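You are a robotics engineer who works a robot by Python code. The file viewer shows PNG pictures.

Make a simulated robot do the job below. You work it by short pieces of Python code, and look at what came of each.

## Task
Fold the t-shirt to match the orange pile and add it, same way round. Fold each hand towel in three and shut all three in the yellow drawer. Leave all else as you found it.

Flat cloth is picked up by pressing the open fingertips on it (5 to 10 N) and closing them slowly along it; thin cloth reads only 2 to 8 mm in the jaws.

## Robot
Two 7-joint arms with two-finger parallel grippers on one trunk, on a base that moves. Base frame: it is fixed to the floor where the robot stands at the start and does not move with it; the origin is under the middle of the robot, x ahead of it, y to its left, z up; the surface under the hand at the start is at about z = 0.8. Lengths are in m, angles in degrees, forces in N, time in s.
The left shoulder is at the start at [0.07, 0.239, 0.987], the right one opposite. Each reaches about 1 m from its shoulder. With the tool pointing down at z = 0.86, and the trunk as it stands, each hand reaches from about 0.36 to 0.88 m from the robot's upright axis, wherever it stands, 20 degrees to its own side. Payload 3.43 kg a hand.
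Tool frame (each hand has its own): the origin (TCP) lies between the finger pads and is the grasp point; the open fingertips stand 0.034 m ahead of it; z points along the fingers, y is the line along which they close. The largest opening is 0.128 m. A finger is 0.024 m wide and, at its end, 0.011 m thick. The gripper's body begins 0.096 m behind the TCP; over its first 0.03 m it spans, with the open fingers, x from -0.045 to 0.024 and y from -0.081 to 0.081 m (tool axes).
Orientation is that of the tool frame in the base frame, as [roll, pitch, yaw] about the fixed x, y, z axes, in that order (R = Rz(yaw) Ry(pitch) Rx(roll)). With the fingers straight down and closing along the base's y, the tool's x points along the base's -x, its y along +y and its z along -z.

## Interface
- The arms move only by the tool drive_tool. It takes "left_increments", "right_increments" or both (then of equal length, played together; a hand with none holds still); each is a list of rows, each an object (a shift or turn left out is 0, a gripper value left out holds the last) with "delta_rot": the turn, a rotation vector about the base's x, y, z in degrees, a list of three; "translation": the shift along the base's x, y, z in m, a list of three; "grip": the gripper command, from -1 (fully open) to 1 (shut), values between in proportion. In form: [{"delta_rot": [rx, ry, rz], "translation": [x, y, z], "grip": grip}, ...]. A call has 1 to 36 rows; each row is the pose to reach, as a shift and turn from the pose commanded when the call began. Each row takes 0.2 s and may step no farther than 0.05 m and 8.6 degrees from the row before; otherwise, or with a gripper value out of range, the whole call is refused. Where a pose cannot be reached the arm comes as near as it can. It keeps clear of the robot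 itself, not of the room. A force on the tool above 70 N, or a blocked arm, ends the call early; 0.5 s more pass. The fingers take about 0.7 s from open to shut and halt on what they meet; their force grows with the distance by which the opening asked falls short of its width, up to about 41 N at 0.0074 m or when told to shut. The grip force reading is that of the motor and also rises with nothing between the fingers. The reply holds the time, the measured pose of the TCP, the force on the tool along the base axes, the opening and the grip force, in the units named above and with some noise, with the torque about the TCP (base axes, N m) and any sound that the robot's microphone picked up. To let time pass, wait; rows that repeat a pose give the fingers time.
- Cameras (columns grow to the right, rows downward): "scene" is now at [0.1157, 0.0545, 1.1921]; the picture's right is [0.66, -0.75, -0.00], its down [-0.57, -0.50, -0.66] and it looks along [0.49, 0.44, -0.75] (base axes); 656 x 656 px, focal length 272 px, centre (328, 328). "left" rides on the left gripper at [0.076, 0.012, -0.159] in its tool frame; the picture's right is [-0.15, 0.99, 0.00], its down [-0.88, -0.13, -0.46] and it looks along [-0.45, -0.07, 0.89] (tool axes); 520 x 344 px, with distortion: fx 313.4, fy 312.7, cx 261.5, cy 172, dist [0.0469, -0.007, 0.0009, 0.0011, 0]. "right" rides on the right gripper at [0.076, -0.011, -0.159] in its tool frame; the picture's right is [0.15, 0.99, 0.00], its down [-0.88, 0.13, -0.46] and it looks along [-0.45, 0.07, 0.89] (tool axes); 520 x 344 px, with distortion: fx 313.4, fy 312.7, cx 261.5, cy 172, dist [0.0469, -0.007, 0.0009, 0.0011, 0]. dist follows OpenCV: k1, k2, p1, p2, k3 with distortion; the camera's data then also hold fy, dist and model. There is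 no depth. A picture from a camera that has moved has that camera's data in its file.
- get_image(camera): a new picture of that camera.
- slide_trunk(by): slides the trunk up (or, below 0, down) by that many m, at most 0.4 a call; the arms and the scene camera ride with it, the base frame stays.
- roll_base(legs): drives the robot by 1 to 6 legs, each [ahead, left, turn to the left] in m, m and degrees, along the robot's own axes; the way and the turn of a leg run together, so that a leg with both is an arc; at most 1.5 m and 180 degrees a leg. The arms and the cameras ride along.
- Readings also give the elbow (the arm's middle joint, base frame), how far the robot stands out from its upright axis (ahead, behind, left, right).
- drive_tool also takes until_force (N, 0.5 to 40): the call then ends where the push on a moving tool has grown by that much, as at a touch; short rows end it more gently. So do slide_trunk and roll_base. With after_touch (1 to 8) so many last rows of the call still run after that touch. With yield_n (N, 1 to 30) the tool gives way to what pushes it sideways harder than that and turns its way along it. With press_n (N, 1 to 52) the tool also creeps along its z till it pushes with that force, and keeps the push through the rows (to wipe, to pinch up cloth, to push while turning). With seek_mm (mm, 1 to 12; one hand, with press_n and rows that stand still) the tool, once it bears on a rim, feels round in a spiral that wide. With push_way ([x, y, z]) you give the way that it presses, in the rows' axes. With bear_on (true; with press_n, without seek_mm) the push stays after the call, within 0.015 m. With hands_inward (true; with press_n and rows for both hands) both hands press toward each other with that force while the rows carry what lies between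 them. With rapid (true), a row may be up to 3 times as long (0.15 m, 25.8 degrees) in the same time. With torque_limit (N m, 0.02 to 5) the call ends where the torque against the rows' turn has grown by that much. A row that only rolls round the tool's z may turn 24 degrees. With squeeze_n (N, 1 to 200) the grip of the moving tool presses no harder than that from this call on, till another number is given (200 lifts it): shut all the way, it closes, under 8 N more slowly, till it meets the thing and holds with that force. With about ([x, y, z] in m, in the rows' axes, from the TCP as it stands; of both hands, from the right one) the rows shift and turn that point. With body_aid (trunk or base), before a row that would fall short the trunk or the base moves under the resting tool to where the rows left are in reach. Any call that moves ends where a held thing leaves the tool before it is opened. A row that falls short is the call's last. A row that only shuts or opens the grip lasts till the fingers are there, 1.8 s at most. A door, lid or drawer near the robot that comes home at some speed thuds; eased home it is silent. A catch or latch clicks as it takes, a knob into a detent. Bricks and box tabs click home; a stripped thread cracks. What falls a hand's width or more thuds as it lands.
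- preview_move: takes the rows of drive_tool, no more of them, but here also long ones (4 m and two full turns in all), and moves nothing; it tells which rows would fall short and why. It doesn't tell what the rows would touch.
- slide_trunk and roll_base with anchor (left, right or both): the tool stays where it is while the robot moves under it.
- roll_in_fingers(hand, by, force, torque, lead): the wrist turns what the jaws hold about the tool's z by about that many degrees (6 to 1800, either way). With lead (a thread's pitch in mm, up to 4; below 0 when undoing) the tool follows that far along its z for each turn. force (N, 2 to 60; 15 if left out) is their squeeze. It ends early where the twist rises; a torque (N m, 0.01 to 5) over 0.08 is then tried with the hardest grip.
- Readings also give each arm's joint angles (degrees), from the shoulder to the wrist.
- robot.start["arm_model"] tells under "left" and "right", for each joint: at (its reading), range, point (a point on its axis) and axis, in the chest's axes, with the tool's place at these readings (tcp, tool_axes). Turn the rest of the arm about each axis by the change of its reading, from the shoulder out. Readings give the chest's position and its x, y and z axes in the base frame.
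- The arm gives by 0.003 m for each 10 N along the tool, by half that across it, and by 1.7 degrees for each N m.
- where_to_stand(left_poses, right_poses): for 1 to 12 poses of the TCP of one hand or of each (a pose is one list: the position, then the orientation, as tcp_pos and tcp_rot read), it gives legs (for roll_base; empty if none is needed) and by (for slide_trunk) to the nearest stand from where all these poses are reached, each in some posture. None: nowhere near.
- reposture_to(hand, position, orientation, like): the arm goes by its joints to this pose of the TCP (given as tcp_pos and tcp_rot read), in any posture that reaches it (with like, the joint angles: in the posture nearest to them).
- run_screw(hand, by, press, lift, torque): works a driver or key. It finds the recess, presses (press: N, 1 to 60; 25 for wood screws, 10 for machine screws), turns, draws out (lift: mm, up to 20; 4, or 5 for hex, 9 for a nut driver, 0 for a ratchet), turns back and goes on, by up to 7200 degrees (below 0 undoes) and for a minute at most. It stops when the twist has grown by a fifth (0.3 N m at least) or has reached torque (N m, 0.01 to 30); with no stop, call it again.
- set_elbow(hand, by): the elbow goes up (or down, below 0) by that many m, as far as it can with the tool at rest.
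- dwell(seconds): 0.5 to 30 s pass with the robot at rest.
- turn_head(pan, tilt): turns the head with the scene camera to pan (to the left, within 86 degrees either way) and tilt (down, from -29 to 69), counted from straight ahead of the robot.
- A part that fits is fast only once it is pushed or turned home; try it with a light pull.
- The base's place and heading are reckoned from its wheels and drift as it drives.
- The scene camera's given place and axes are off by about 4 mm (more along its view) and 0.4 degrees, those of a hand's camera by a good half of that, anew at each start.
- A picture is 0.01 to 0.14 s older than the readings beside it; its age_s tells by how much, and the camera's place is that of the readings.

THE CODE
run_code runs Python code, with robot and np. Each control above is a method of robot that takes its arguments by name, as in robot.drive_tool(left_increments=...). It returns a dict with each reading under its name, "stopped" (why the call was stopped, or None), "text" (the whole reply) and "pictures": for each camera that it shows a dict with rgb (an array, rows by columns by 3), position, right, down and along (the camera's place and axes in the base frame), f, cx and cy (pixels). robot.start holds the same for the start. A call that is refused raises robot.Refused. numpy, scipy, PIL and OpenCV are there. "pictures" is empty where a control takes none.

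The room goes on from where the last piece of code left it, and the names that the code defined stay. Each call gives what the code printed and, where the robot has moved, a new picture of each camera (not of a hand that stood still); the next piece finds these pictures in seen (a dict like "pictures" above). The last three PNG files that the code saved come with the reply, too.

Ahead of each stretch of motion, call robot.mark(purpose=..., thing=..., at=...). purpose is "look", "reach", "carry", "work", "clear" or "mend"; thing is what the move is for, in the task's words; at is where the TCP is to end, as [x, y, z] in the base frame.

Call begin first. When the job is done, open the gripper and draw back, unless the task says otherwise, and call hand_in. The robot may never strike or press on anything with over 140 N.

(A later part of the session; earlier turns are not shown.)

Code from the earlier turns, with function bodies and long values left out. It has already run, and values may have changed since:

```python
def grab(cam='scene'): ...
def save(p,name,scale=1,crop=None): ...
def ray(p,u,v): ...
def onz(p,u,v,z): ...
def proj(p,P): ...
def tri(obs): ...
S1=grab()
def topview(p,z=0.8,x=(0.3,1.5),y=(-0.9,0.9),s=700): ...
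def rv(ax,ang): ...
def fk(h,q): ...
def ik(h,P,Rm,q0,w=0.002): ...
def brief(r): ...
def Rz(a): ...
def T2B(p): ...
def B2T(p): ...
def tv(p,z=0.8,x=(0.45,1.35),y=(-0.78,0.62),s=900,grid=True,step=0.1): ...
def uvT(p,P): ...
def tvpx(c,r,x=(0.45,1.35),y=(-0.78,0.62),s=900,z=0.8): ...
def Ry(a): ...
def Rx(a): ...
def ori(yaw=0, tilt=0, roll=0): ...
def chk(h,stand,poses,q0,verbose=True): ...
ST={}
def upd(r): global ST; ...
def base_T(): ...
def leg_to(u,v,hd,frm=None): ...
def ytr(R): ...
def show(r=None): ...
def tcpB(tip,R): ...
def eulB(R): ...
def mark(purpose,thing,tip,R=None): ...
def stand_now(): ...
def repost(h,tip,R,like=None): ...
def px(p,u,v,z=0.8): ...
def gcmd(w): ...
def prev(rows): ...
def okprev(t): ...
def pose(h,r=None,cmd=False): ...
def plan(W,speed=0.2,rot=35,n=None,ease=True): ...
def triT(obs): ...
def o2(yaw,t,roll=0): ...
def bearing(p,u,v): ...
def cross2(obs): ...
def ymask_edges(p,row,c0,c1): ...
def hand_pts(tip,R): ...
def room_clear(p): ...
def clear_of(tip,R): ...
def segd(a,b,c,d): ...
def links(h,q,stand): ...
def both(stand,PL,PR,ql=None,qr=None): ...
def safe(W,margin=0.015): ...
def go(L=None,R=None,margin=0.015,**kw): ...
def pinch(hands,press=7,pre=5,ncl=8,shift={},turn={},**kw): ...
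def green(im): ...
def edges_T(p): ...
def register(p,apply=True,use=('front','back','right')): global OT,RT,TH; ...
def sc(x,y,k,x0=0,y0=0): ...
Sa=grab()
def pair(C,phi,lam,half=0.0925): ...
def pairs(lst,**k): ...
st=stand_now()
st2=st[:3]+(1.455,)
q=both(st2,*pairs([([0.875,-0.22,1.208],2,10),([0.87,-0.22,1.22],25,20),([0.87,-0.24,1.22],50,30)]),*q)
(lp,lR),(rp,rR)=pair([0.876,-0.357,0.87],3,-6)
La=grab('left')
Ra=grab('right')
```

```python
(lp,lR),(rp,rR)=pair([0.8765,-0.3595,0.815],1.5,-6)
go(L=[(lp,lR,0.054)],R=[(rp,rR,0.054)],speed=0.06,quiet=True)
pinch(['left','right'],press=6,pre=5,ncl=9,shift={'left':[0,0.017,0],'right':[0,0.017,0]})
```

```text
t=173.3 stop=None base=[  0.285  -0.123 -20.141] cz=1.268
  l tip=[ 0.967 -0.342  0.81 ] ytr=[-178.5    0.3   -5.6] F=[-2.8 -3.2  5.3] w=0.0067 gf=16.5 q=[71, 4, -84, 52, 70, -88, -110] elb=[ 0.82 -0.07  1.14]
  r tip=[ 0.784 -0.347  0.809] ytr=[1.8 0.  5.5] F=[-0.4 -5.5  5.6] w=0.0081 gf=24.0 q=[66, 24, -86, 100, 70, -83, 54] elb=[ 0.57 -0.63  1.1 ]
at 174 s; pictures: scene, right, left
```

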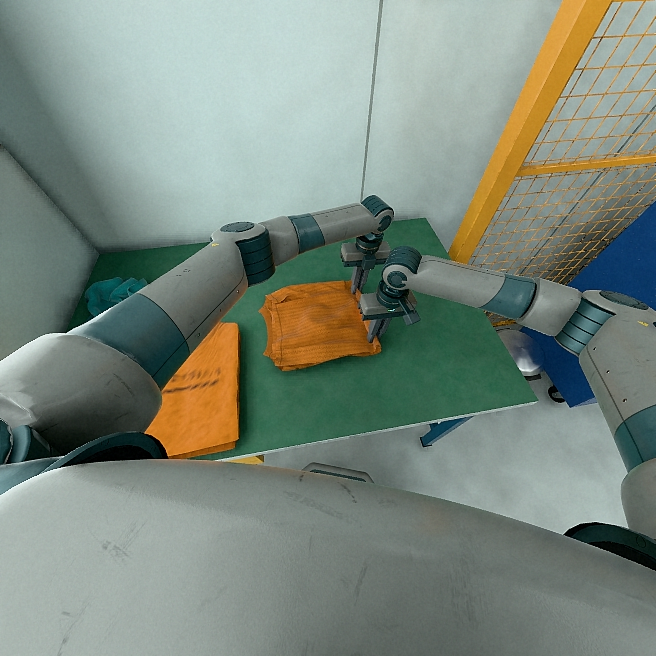

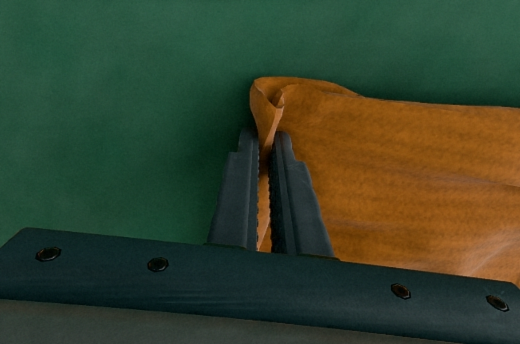

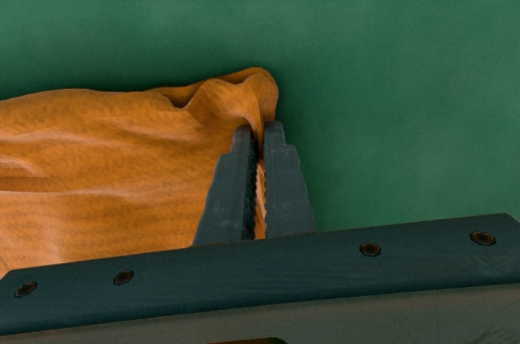

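```python
mark('carry','t-shirt',[0.875,-0.22,1.21])
PL,PR=pairs([([0.876,-0.335,0.86],1.5,-4),([0.876,-0.29,0.95],1.5,0),([0.875,-0.21,1.03],1.5,8)])
go(L=PL,R=PR,speed=0.13)
if min(ST['left_width'],ST['right_width'])>0.003:
    r=upd(robot.slide_trunk(by=0.185));show()
Sa=grab();save(Sa,'a.png',4,(180,200,480,480))
```

```text
t=178.1 stop=None base=[  0.285  -0.123 -20.141] cz=1.267
  l tip=[ 0.968 -0.206  1.029] ytr=[-178.3   -0.4    7.6] F=[-1.1  0.1  0.3] w=0.0064 gf=15.5 q=[81, 33, -70, 92, 83, -97, -101] elb=[0.86 0.14 1.22]
  r tip=[ 0.782 -0.21   1.029] ytr=[ 1.4 -0.3 -7.4] F=[-0.1 -0.2 -0.8] w=0.0075 gf=21.4 q=[93, 1, -89, 100, 92, -98, 77] elb=[ 0.68 -0.5   1.29]
t=181.0 stop=None base=[  0.285  -0.123 -20.141] cz=1.453
  l tip=[ 0.969 -0.205  1.213] ytr=[-178.3   -0.4    7.6] F=[-1.3 -0.3 -0.2] w=0.0064 gf=15.7 q=[81, 33, -70, 92, 83, -97, -101] elb=[0.86 0.14 1.4 ]
  r tip=[ 0.783 -0.21   1.214] ytr=[ 1.4 -0.3 -7.4] F=[ 0.6  0.1 -1. ] w=0.0075 gf=21.6 q=[93, 1, -88, 100, 92, -98, 77] elb=[ 0.68 -0.5   1.48]
at 182 s; pictures: scene, right, left, a.png
```

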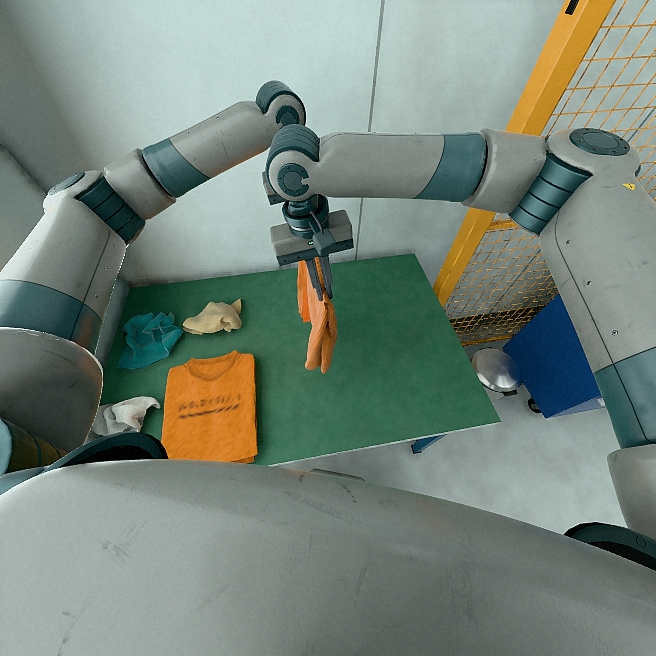

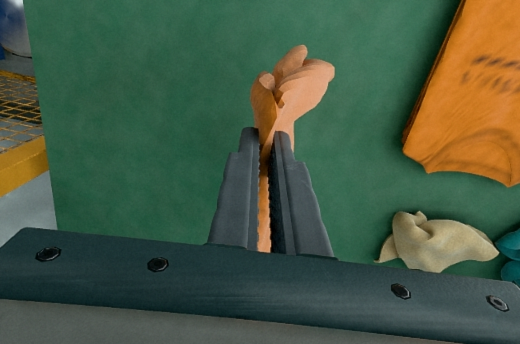

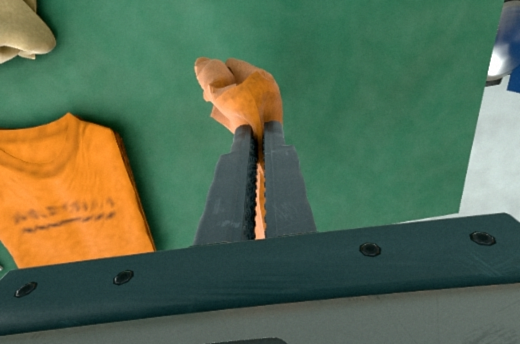

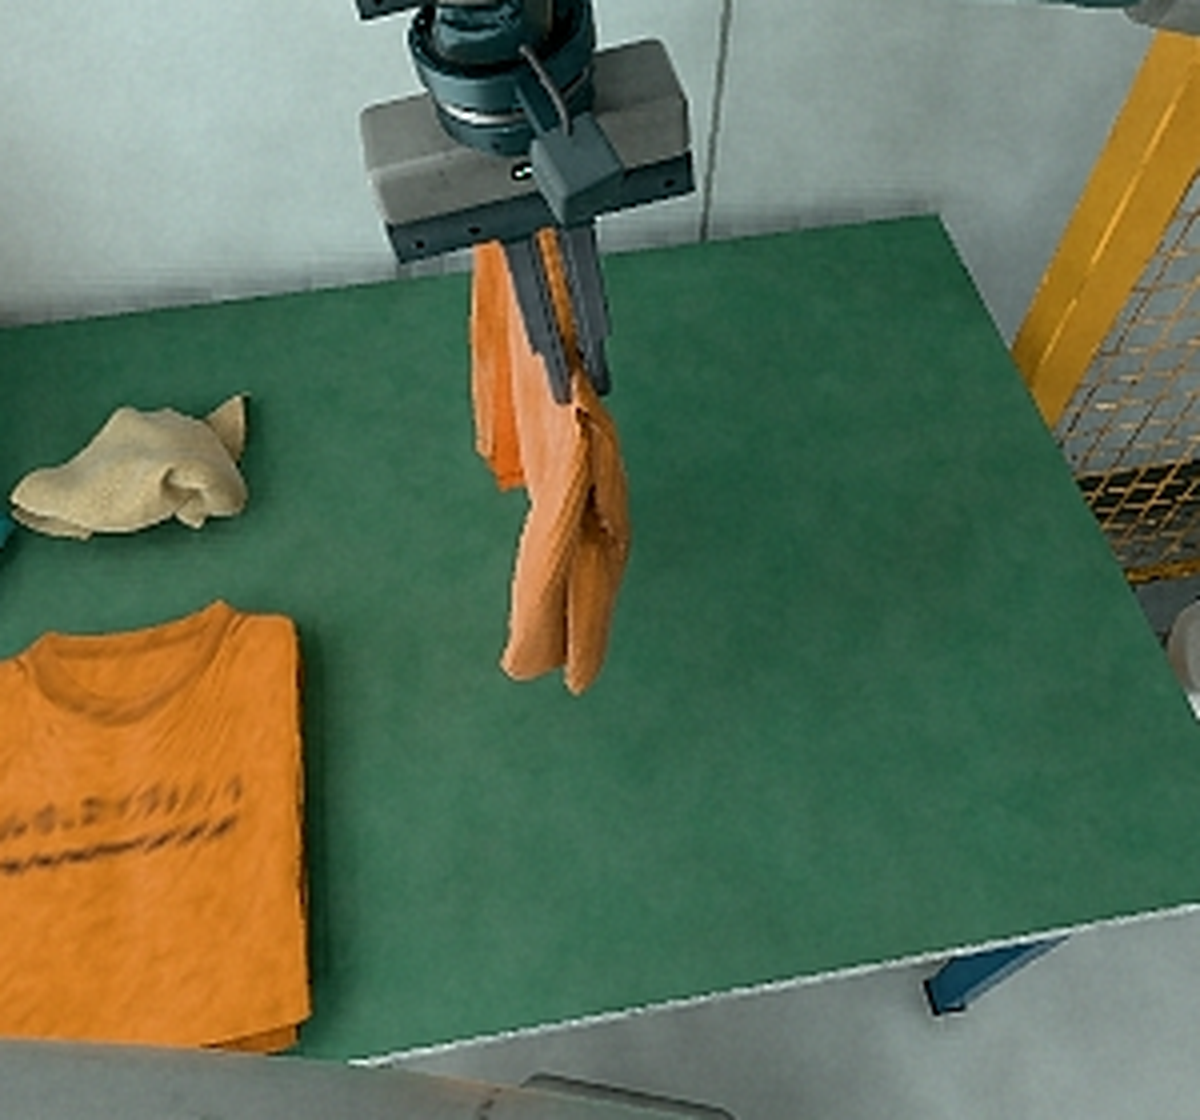

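```python
mark('carry','t-shirt',[0.88,0.163,1.2])
PL,PR=pairs([([0.89,-0.215,1.215],26,16),([0.91,-0.235,1.21],51,26)])
go(L=PL,R=PR,speed=0.12,rot=22)
r=upd(robot.roll_base(legs=[leg_to(0.11,-0.15,20)]));show()
r=upd(robot.turn_head(pan=2,tilt=56))
Sa=grab();register(Sa);show()
save(Sa,'a.png',4,(180,200,480,480))
```

```text
t=185.9 stop=None base=[  0.285  -0.123 -20.141] cz=1.453
  l tip=[ 0.967 -0.164  1.212] ytr=[-129.4    0.1   26.3] F=[-0.5 -0.4 -0.1] w=0.0064 gf=15.5 q=[72, 45, -64, 116, 64, -88, -44] elb=[0.82 0.23 1.36]
  r tip=[ 0.851 -0.307  1.211] ytr=[ 51.    0.1 -26.3] F=[-0.1  1.1 -1.8] w=0.0075 gf=21.2 q=[97, 9, -98, 109, 71, -94, 29] elb=[ 0.66 -0.55  1.5 ]
t=188.8 stop=None base=[ 0.111 -0.146 22.359] cz=1.453
  l tip=[0.646 0.279 1.21 ] ytr=[-87.    0.1  26.2] F=[-0.5 -1.   0. ] w=0.0064 gf=15.1 q=[72, 45, -64, 116, 64, -88, -44] elb=[0.27 0.48 1.36]
  r tip=[0.658 0.095 1.21 ] ytr=[ 93.3   0.1 -26.3] F=[-0.3  0.4 -2.1] w=0.0075 gf=21.3 q=[97, 9, -98, 109, 71, -94, 29] elb=[ 0.68 -0.22  1.5 ]
register {'front': 70, 'back': 100, 'right': 68} du,dv -0.0042 -0.0196 dth -1.35 res 0.0013
t=190.3 stop=None base=[ 0.108 -0.147 21.012] cz=1.453
  l tip=[0.652 0.265 1.211] ytr=[-88.3   0.1  26.3] F=[-0.5 -0.8  0. ] w=0.0064 gf=15.4 q=[72, 45, -64, 116, 64, -88, -44] elb=[0.28 0.47 1.36]
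  r tip=[0.659 0.081 1.21 ] ytr=[ 92.    0.1 -26.4] F=[-0.5  0.4 -1.9] w=0.0075 gf=21.6 q=[97, 9, -98, 109, 71, -94, 29] elb=[ 0.67 -0.23  1.5 ]
at 191 s; pictures: scene, right, left, a.png
```

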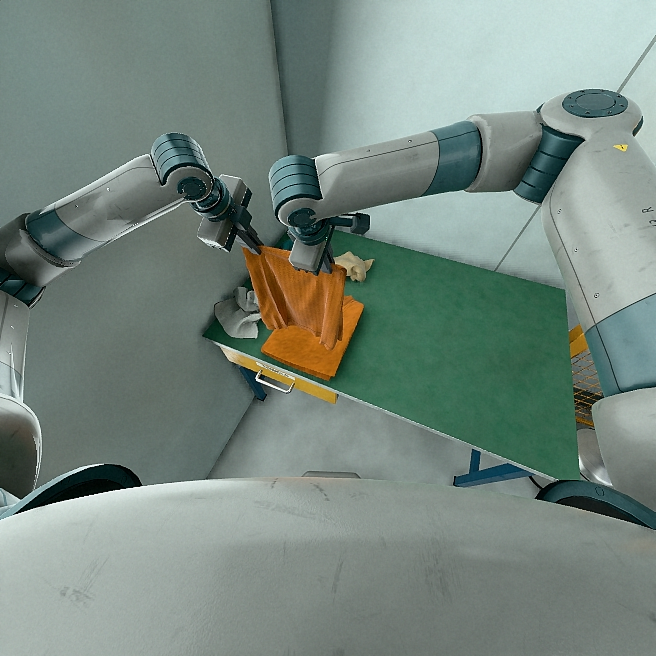

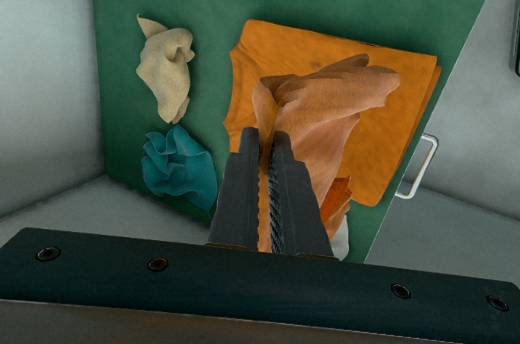

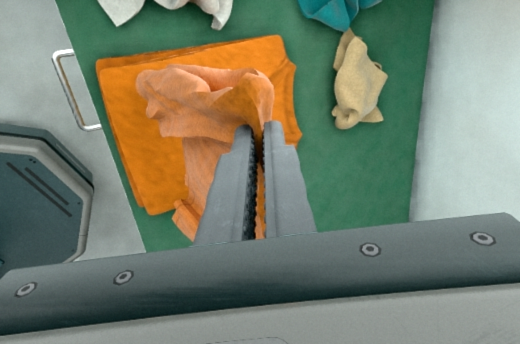

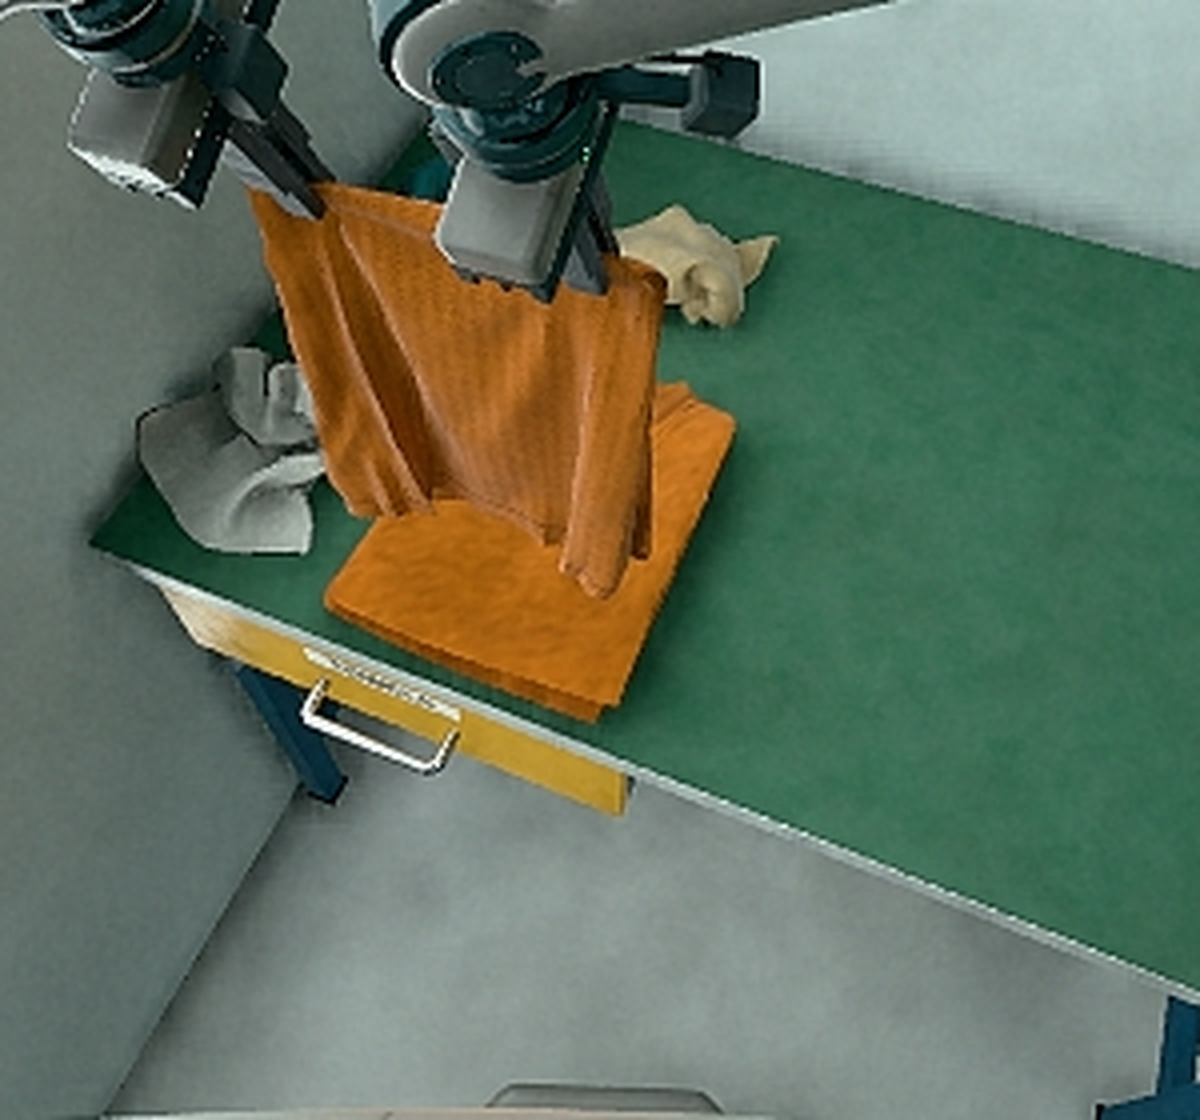

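```python
La=seen['left'];Ra=seen['right']
print('table corner',px(Sa,*sc(90,542,4,180,200)),'wall foot',px(Sa,*sc(295,790,4,180,200),0),px(Sa,*sc(105,1112,4,180,200),0),px(S1,157,512,0))
print('pile',px(Sa,*sc(620,705,4,180,200),0.827),px(Sa,*sc(325,598,4,180,200),0.828),px(Sa,*sc(735,422,4,180,200),0.827),px(Sa,*sc(683,382,4,180,200),0.816))
print('pile L cam',px(La,280,36,0.83),px(La,99,62,0.828),px(La,296,66,0.816),px(La,301,140,0.816))
print('pile R cam',px(Ra,247,20,0.827),px(Ra,435,56,0.826),px(Ra,231,52,0.816))
print('hem R',triT([(Sa,*sc(600,597,4,180,200)),(Ra,400,78)]))
print('hem L',triT([(Sa,*sc(355,515,4,180,200)),(La,139,75)]))
print('shoulder R',triT([(Sa,*sc(648,557,4,180,200)),(Ra,362,55)]))
print(ST['stands out'])
save(La,'b.png',3,(60,0,400,260));save(Ra,'c.png',3,(120,0,460,260))
```

```text
table corner [0.5448 0.5344 0.8   ] wall foot [0.5897 0.554  0.    ] [0.1114 0.5543 0.    ] [0.4932 0.5289 0.    ]
pile [0.573  0.0203 0.827 ] [0.566  0.2915 0.828 ] [0.8873 0.0283 0.827 ] [0.9244 0.0943 0.816 ]
pile L cam [0.8819 0.301  0.83  ] [0.571  0.3046 0.828 ] [0.9205 0.2402 0.816 ] [0.9207 0.0798 0.816 ]
pile R cam [0.8892 0.0326 0.827 ] [0.5702 0.0255 0.826 ] [0.9206 0.0951 0.816 ]
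hem R (array([0.6009, 0.0516, 0.9385]), [array([-0.4, -0.1]), array([ 0.2, -1. ])])
hem L (array([0.6182, 0.2822, 0.8876]), [array([-0.7,  0.4]), array([2. , 0.9])])
shoulder R (array([0.6581, 0.0358, 0.9197]), [array([-0.8, -0.1]), array([ 0.2, -1.9])])
[0.67, 0.3, 0.6, 0.34]
at 191 s; pictures: b.png, c.png
```

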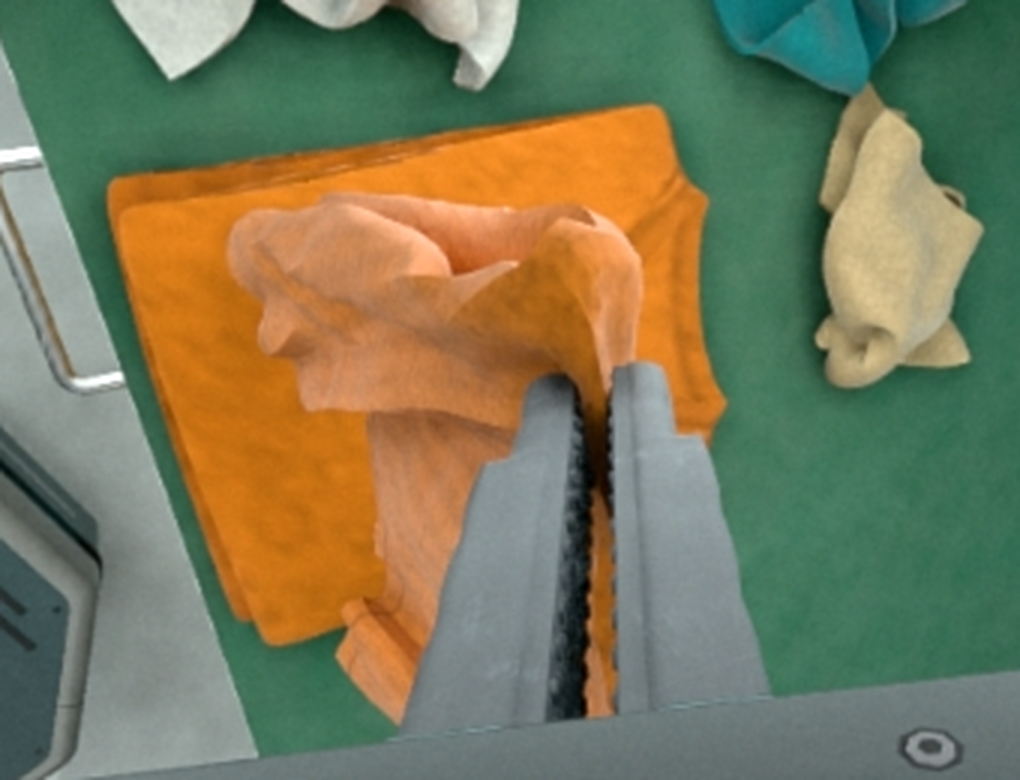

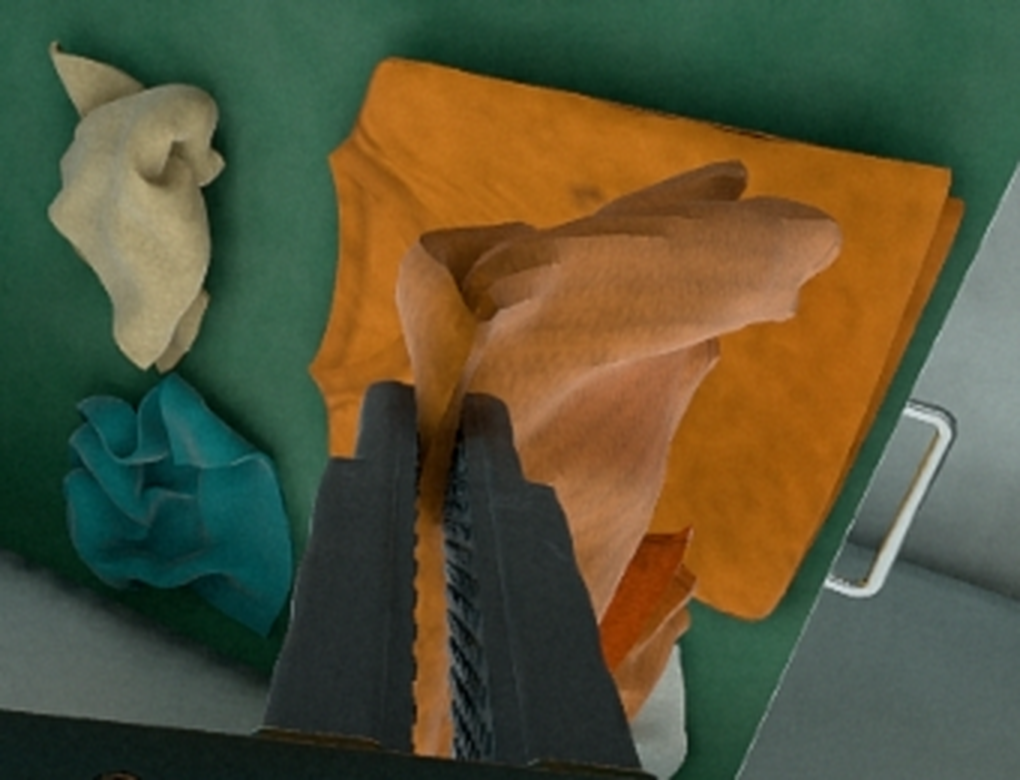

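```python
PL,PR=pairs([([0.80,0.17,1.205],91.5,32),([0.945,0.168,1.165],91,38)])
go(L=PL,R=PR,speed=0.11)
Sa=grab();La=grab('left');Ra=grab('right')
save(Sa,'a.png',5,(230,180,430,420))
```

```text
t=196.4 stop=None base=[ 0.108 -0.147 21.012] cz=1.452
  l tip=[0.944 0.262 1.165] ytr=[-89.    0.1  37.9] F=[-0.2 -1.1  0.2] w=0.0064 gf=15.5 q=[74, 16, -66, 58, 54, -62, -70] elb=[0.44 0.32 1.35]
  r tip=[0.946 0.077 1.165] ytr=[ 90.8   0.1 -37.9] F=[-0.4 -0.  -2.6] w=0.0075 gf=21.2 q=[91, 11, -104, 70, 57, -72, -1] elb=[ 0.68 -0.25  1.45]
at 197 s; pictures: scene, right, left, a.png
```

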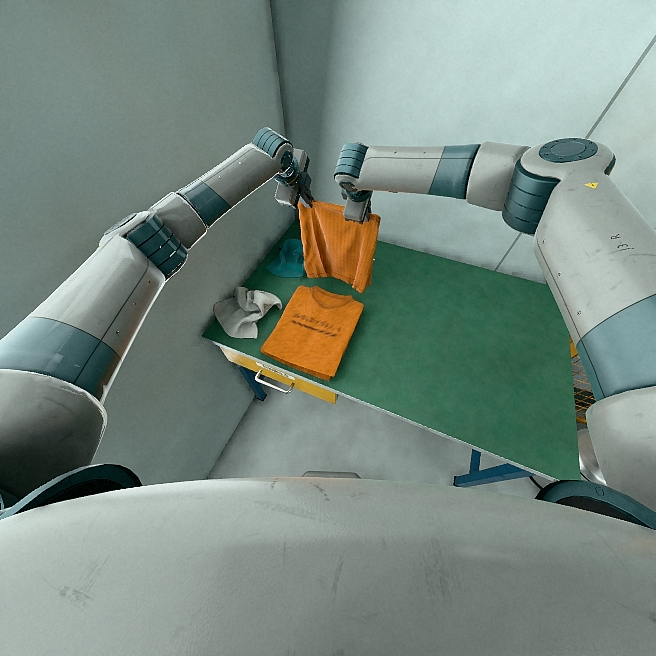

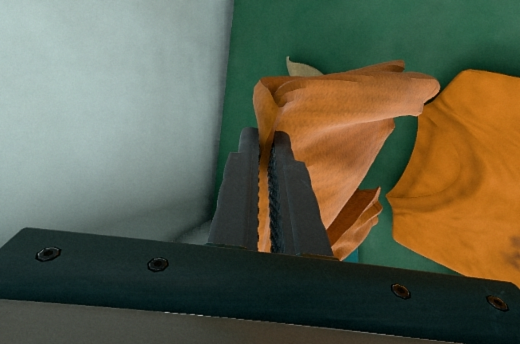

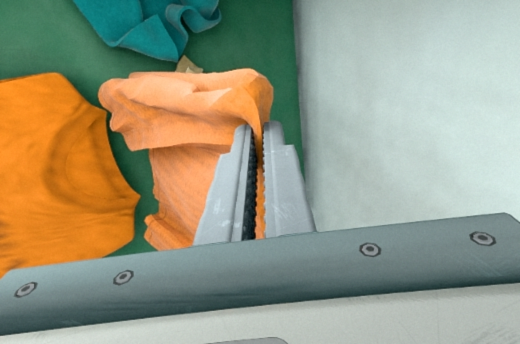

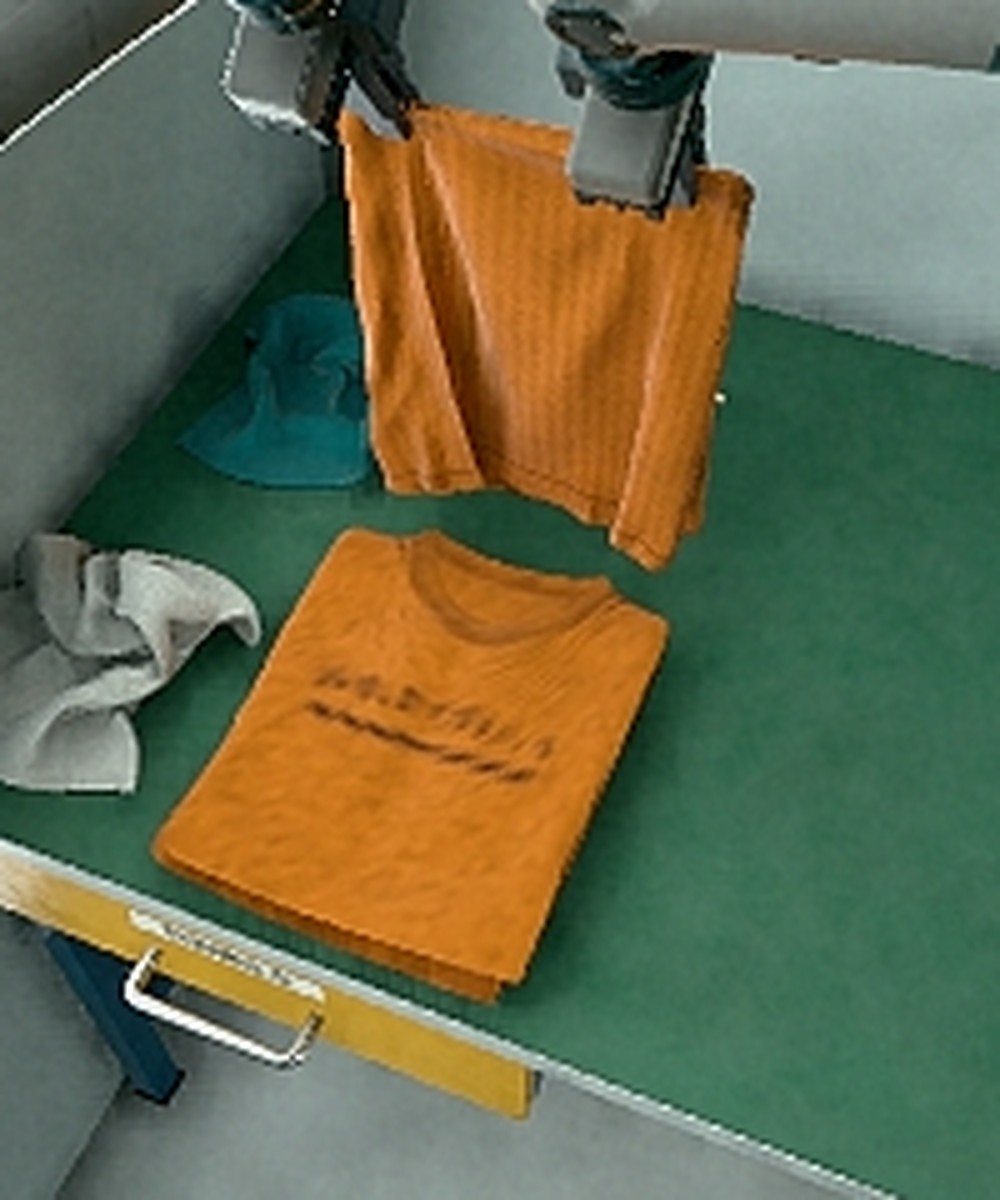

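```python
print('hem R',triT([(Sa,*sc(657,570,5,230,180)),(Ra,439,86)]))
print('hem R2',triT([(Sa,*sc(613,541,5,230,180)),(Ra,419,115)]))
print('hem R3',triT([(Sa,*sc(590,525,5,230,180)),(Ra,393,119)]))
print('hem L',triT([(Sa,*sc(388,488,5,230,180)),(La,100,88)]))
print('hem L2',triT([(Sa,*sc(485,487,5,230,180)),(La,128,149),(Ra,380,188)]))
print('shoulder R',triT([(Sa,*sc(698,533,5,230,180)),(Ra,403,61)]))
```

```text
hem R (array([0.9001, 0.0486, 0.8712]), [array([-0.6, -0.2]), array([ 0.7, -1.9])])
hem R2 (array([0.9066, 0.0865, 0.8805]), [array([-0.5, -0.2]), array([ 0.7, -1.7])])
hem R3 (array([0.9413, 0.1121, 0.8504]), [array([0.4, 0.2]), array([-0.4,  1.2])])
hem L (array([0.9167, 0.2776, 0.85  ]), [array([ 0., -0.]), array([-0.1, -0.1])])
hem L2 (array([0.9169, 0.1975, 0.8857]), [array([-1.1, -0.6]), array([-0. ,  0.5]), array([ 1. , -2.7])])
shoulder R (array([0.9523, 0.0314, 0.8657]), [array([-0.2, -0. ]), array([ 0.2, -0.8])])
at 197 s; pictures: none, as the robot has not moved
```

```python
mark('carry','t-shirt',[0.60,0.166,0.86])
PL,PR=pairs([([0.932,0.168,1.138],91,39),([0.885,0.168,1.12],91,41),([0.81,0.168,1.082],91,44)])
go(L=PL,R=PR,speed=0.08)
Sa=grab();La=grab('left');Ra=grab('right')
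save(Sa,'a.png',5,(230,180,430,420))
```

```text
t=200.7 stop=None base=[ 0.108 -0.147 21.012] cz=1.454
  l tip=[0.808 0.26  1.081] ytr=[-89.   -0.1  43.8] F=[-0.1 -0.9  0.3] w=0.0064 gf=14.8 q=[58, 34, -68, 94, 37, -59, -49] elb=[0.32 0.41 1.27]
  r tip=[0.812 0.075 1.083] ytr=[ 91.2  -0.3 -43.8] F=[-0.1  0.7 -2.9] w=0.0075 gf=20.8 q=[85, 10, -110, 93, 41, -85, 25] elb=[ 0.67 -0.24  1.4 ]
at 201 s; pictures: scene, right, left, a.png
```

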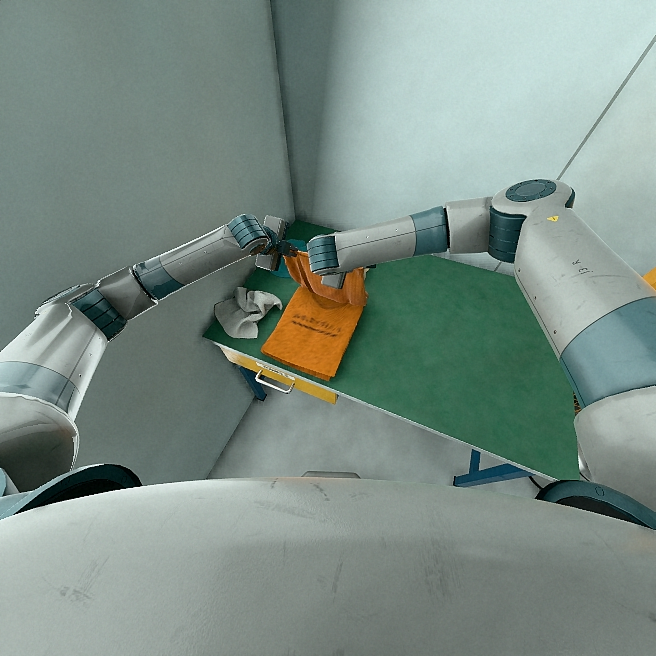

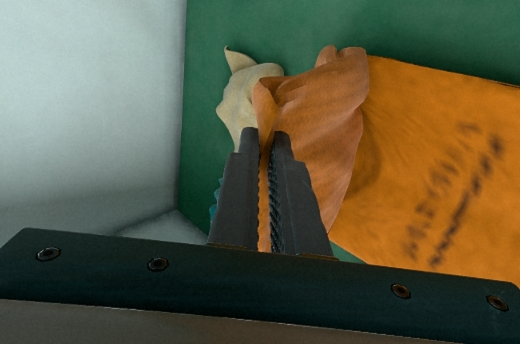

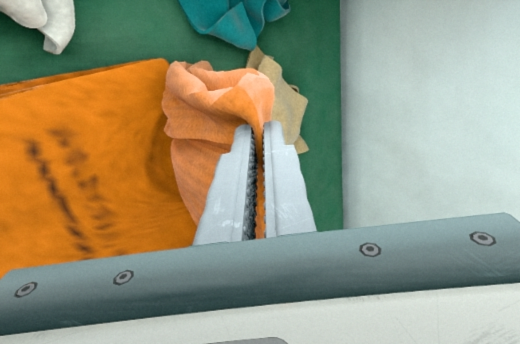

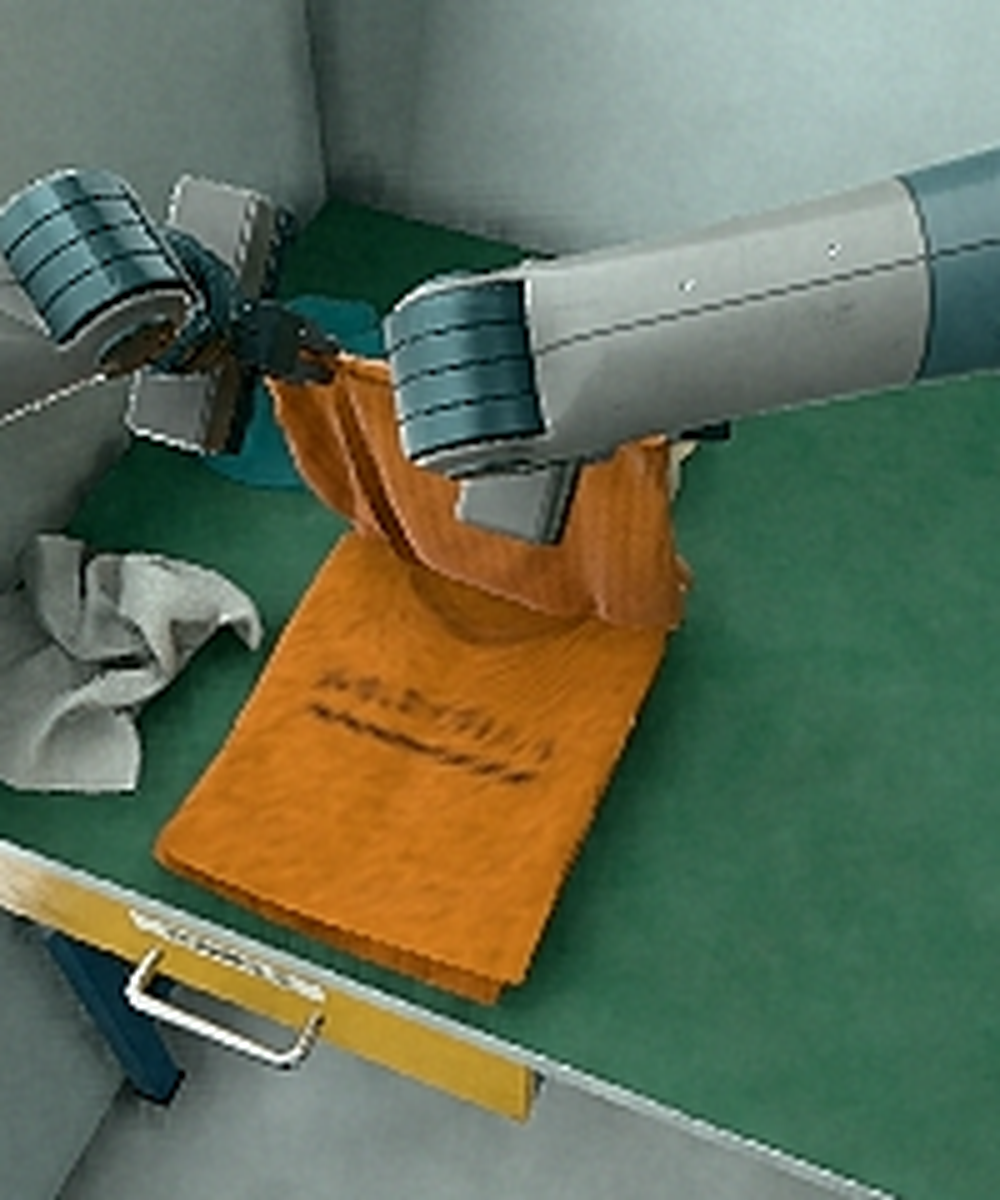

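```python
lst=[([0.775,0.168,1.05],91,46),([0.74,0.168,1.02],91,47),([0.705,0.168,0.985],91,49),([0.67,0.168,0.945],91,51),([0.645,0.168,0.91],91,53),([0.62,0.168,0.87],91,55)]
PL,PR=pairs(lst)
a=chk('left',stand_now(),PL,ST['left_joint angles'])
print(prev(plan({'left':PL,'right':PR},speed=0.08)))
```

```text
l [0.77 0.26 1.05] [ 53.  36. -68.  96.  31. -55. -47.] err 0.000 0.0 elb [0.28 0.42 1.24]
l [0.74 0.26 1.02] [ 47.  39. -68. 100.  25. -53. -44.] err 0.000 0.0 elb [0.25 0.42 1.23]
l [0.7  0.26 0.98] [ 40.  41. -67. 103.  18. -49. -40.] err 0.000 0.0 elb [0.21 0.42 1.2 ]
l [0.67 0.26 0.94] [ 33.  42. -65. 103.   9. -44. -36.] err 0.000 0.0 elb [0.17 0.42 1.18]
l [0.64 0.26 0.91] [ 26.  42. -62. 102.   0. -39. -33.] err 0.000 0.0 elb [0.14 0.41 1.16]
l [0.62 0.26 0.87] [ 18.  41. -59.  98.  -9. -33. -30.] err 0.000 0.0 elb [0.11 0.39 1.14]
every row is in reach
at 201 s; pictures: scene
```

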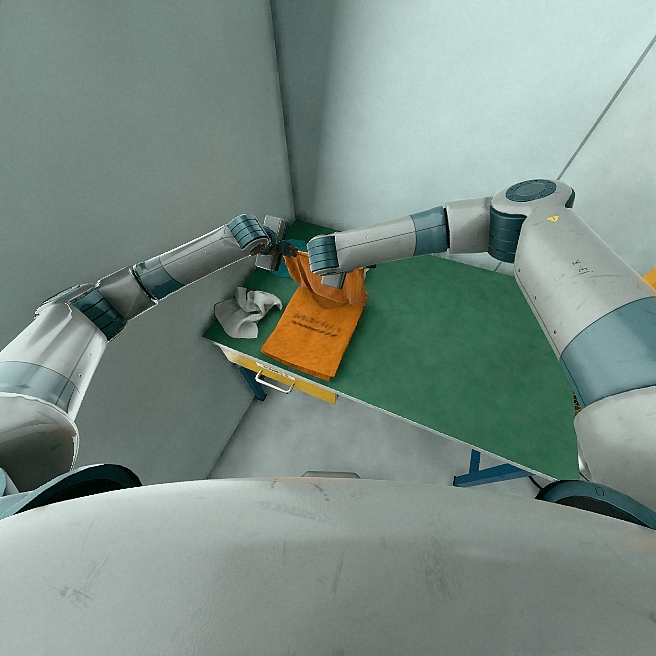

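```python
PL,PR=pairs([([0.74,0.168,1.022],91,47),([0.675,0.168,0.95],91,51),([0.625,0.168,0.878],91,55)])
go(L=PL,R=PR,speed=0.08)
Sa=grab();La=grab('left');Ra=grab('right')
save(Sa,'a.png',6,(230,250,410,420))
save(tv(Sa,x=(0.48,1.05),y=(-0.1,0.45),s=1600,step=0.05,z=0.845),'b.png')
```

```text
t=205.4 stop=None base=[ 0.108 -0.147 21.012] cz=1.452
  l tip=[0.623 0.261 0.878] ytr=[-88.8   0.4  55.3] F=[ 0.  -0.8  0.8] w=0.0064 gf=15.2 q=[19, 43, -59, 101, -10, -34, -28] elb=[0.11 0.4  1.14]
  r tip=[0.627 0.075 0.878] ytr=[ 91.2  -0.2 -55.3] F=[ 0.6  0.5 -2.7] w=0.0075 gf=20.9 q=[60, -6, -127, 86, 18, -100, 49] elb=[ 0.57 -0.16  1.22]
at 208 s; pictures: scene, right, left, a.png, b.png
```

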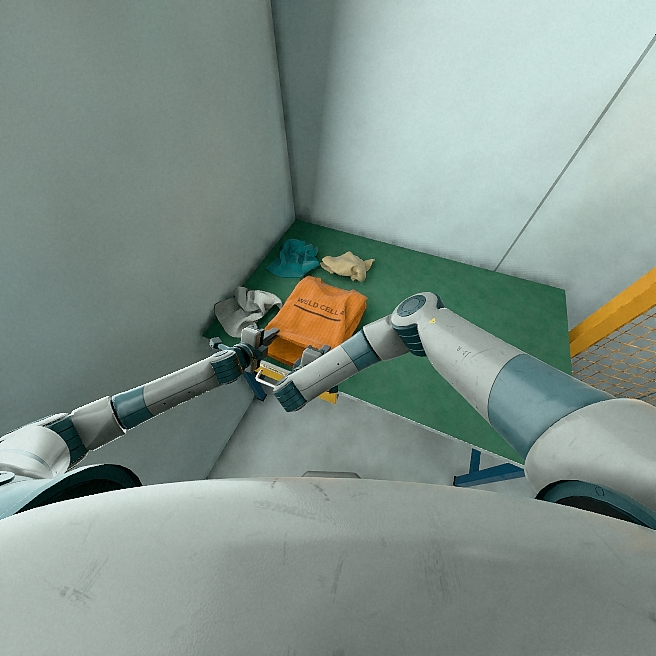

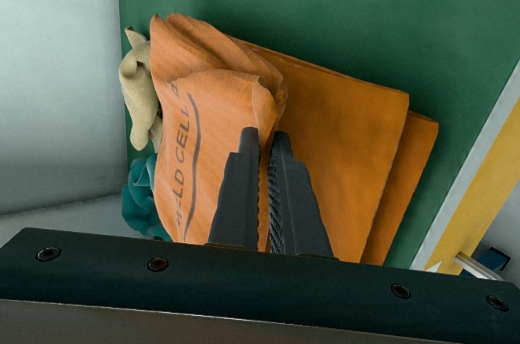

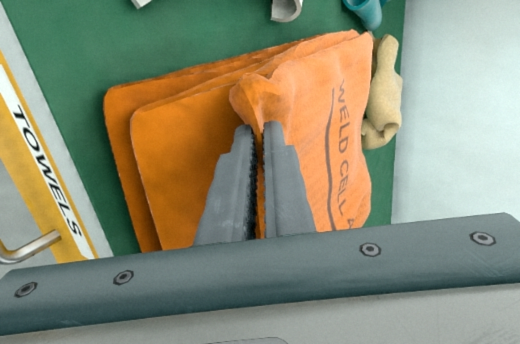

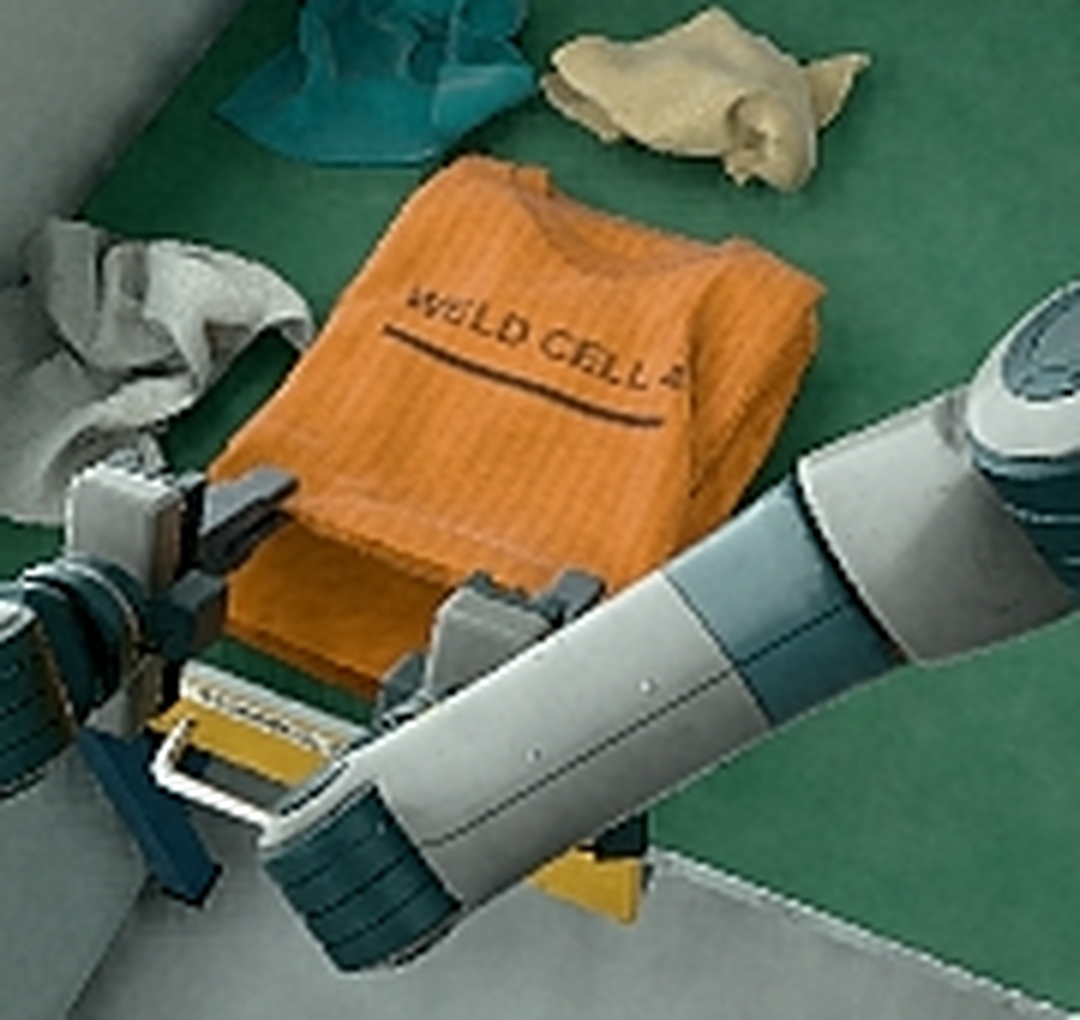

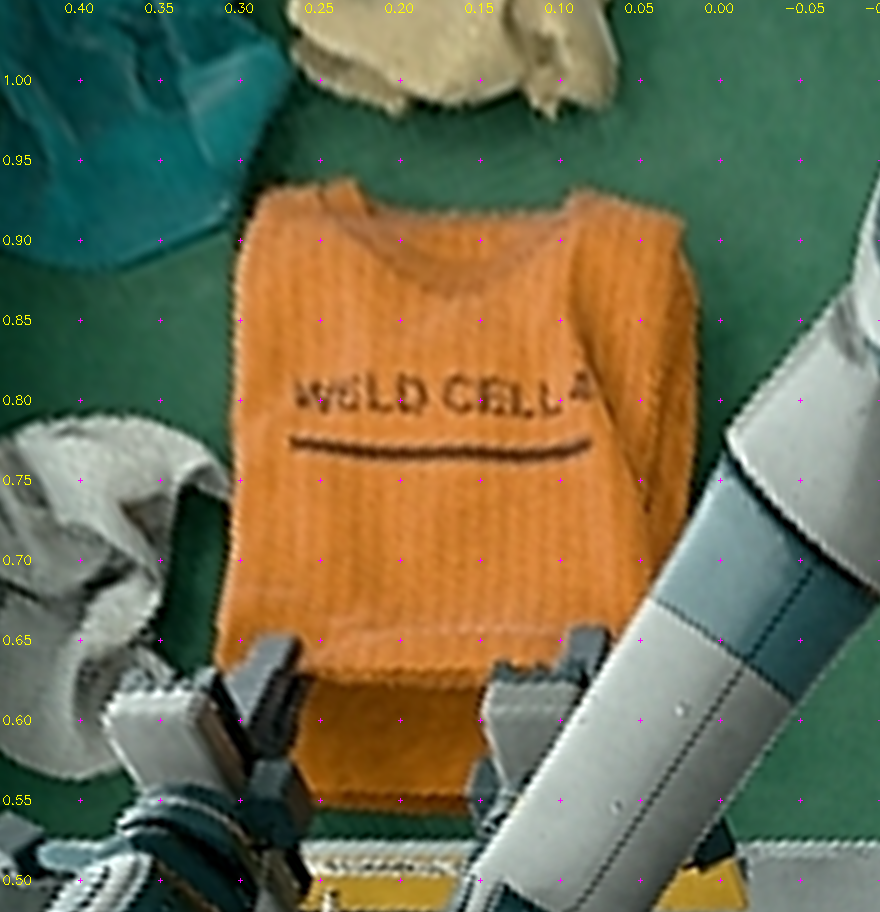

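```python
PL,PR=pairs([([0.605,0.169,0.864],91,57),([0.59,0.169,0.856],90.7,59)])
go(L=PL,R=PR,speed=0.04)
Sa=grab();La=grab('left');Ra=grab('right')
save(tv(Sa,x=(0.48,1.05),y=(-0.1,0.45),s=1600,step=0.05,z=0.845),'b.png')
```

```text
t=214.1 stop=None base=[ 0.108 -0.147 21.012] cz=1.453
  l tip=[0.589 0.262 0.856] ytr=[-89.3  -0.4  58.9] F=[ 0.8 -1.1  0.9] w=0.0064 gf=15.1 q=[9, 42, -52, 99, -22, -28, -24] elb=[0.07 0.37 1.12]
  r tip=[0.591 0.076 0.855] ytr=[ 90.5   0.4 -59. ] F=[ 0.7  0.1 -2.9] w=0.0075 gf=21.2 q=[53, -9, -128, 81, 12, -104, 50] elb=[ 0.53 -0.15  1.18]
at 217 s; pictures: scene, right, left, b.png
```

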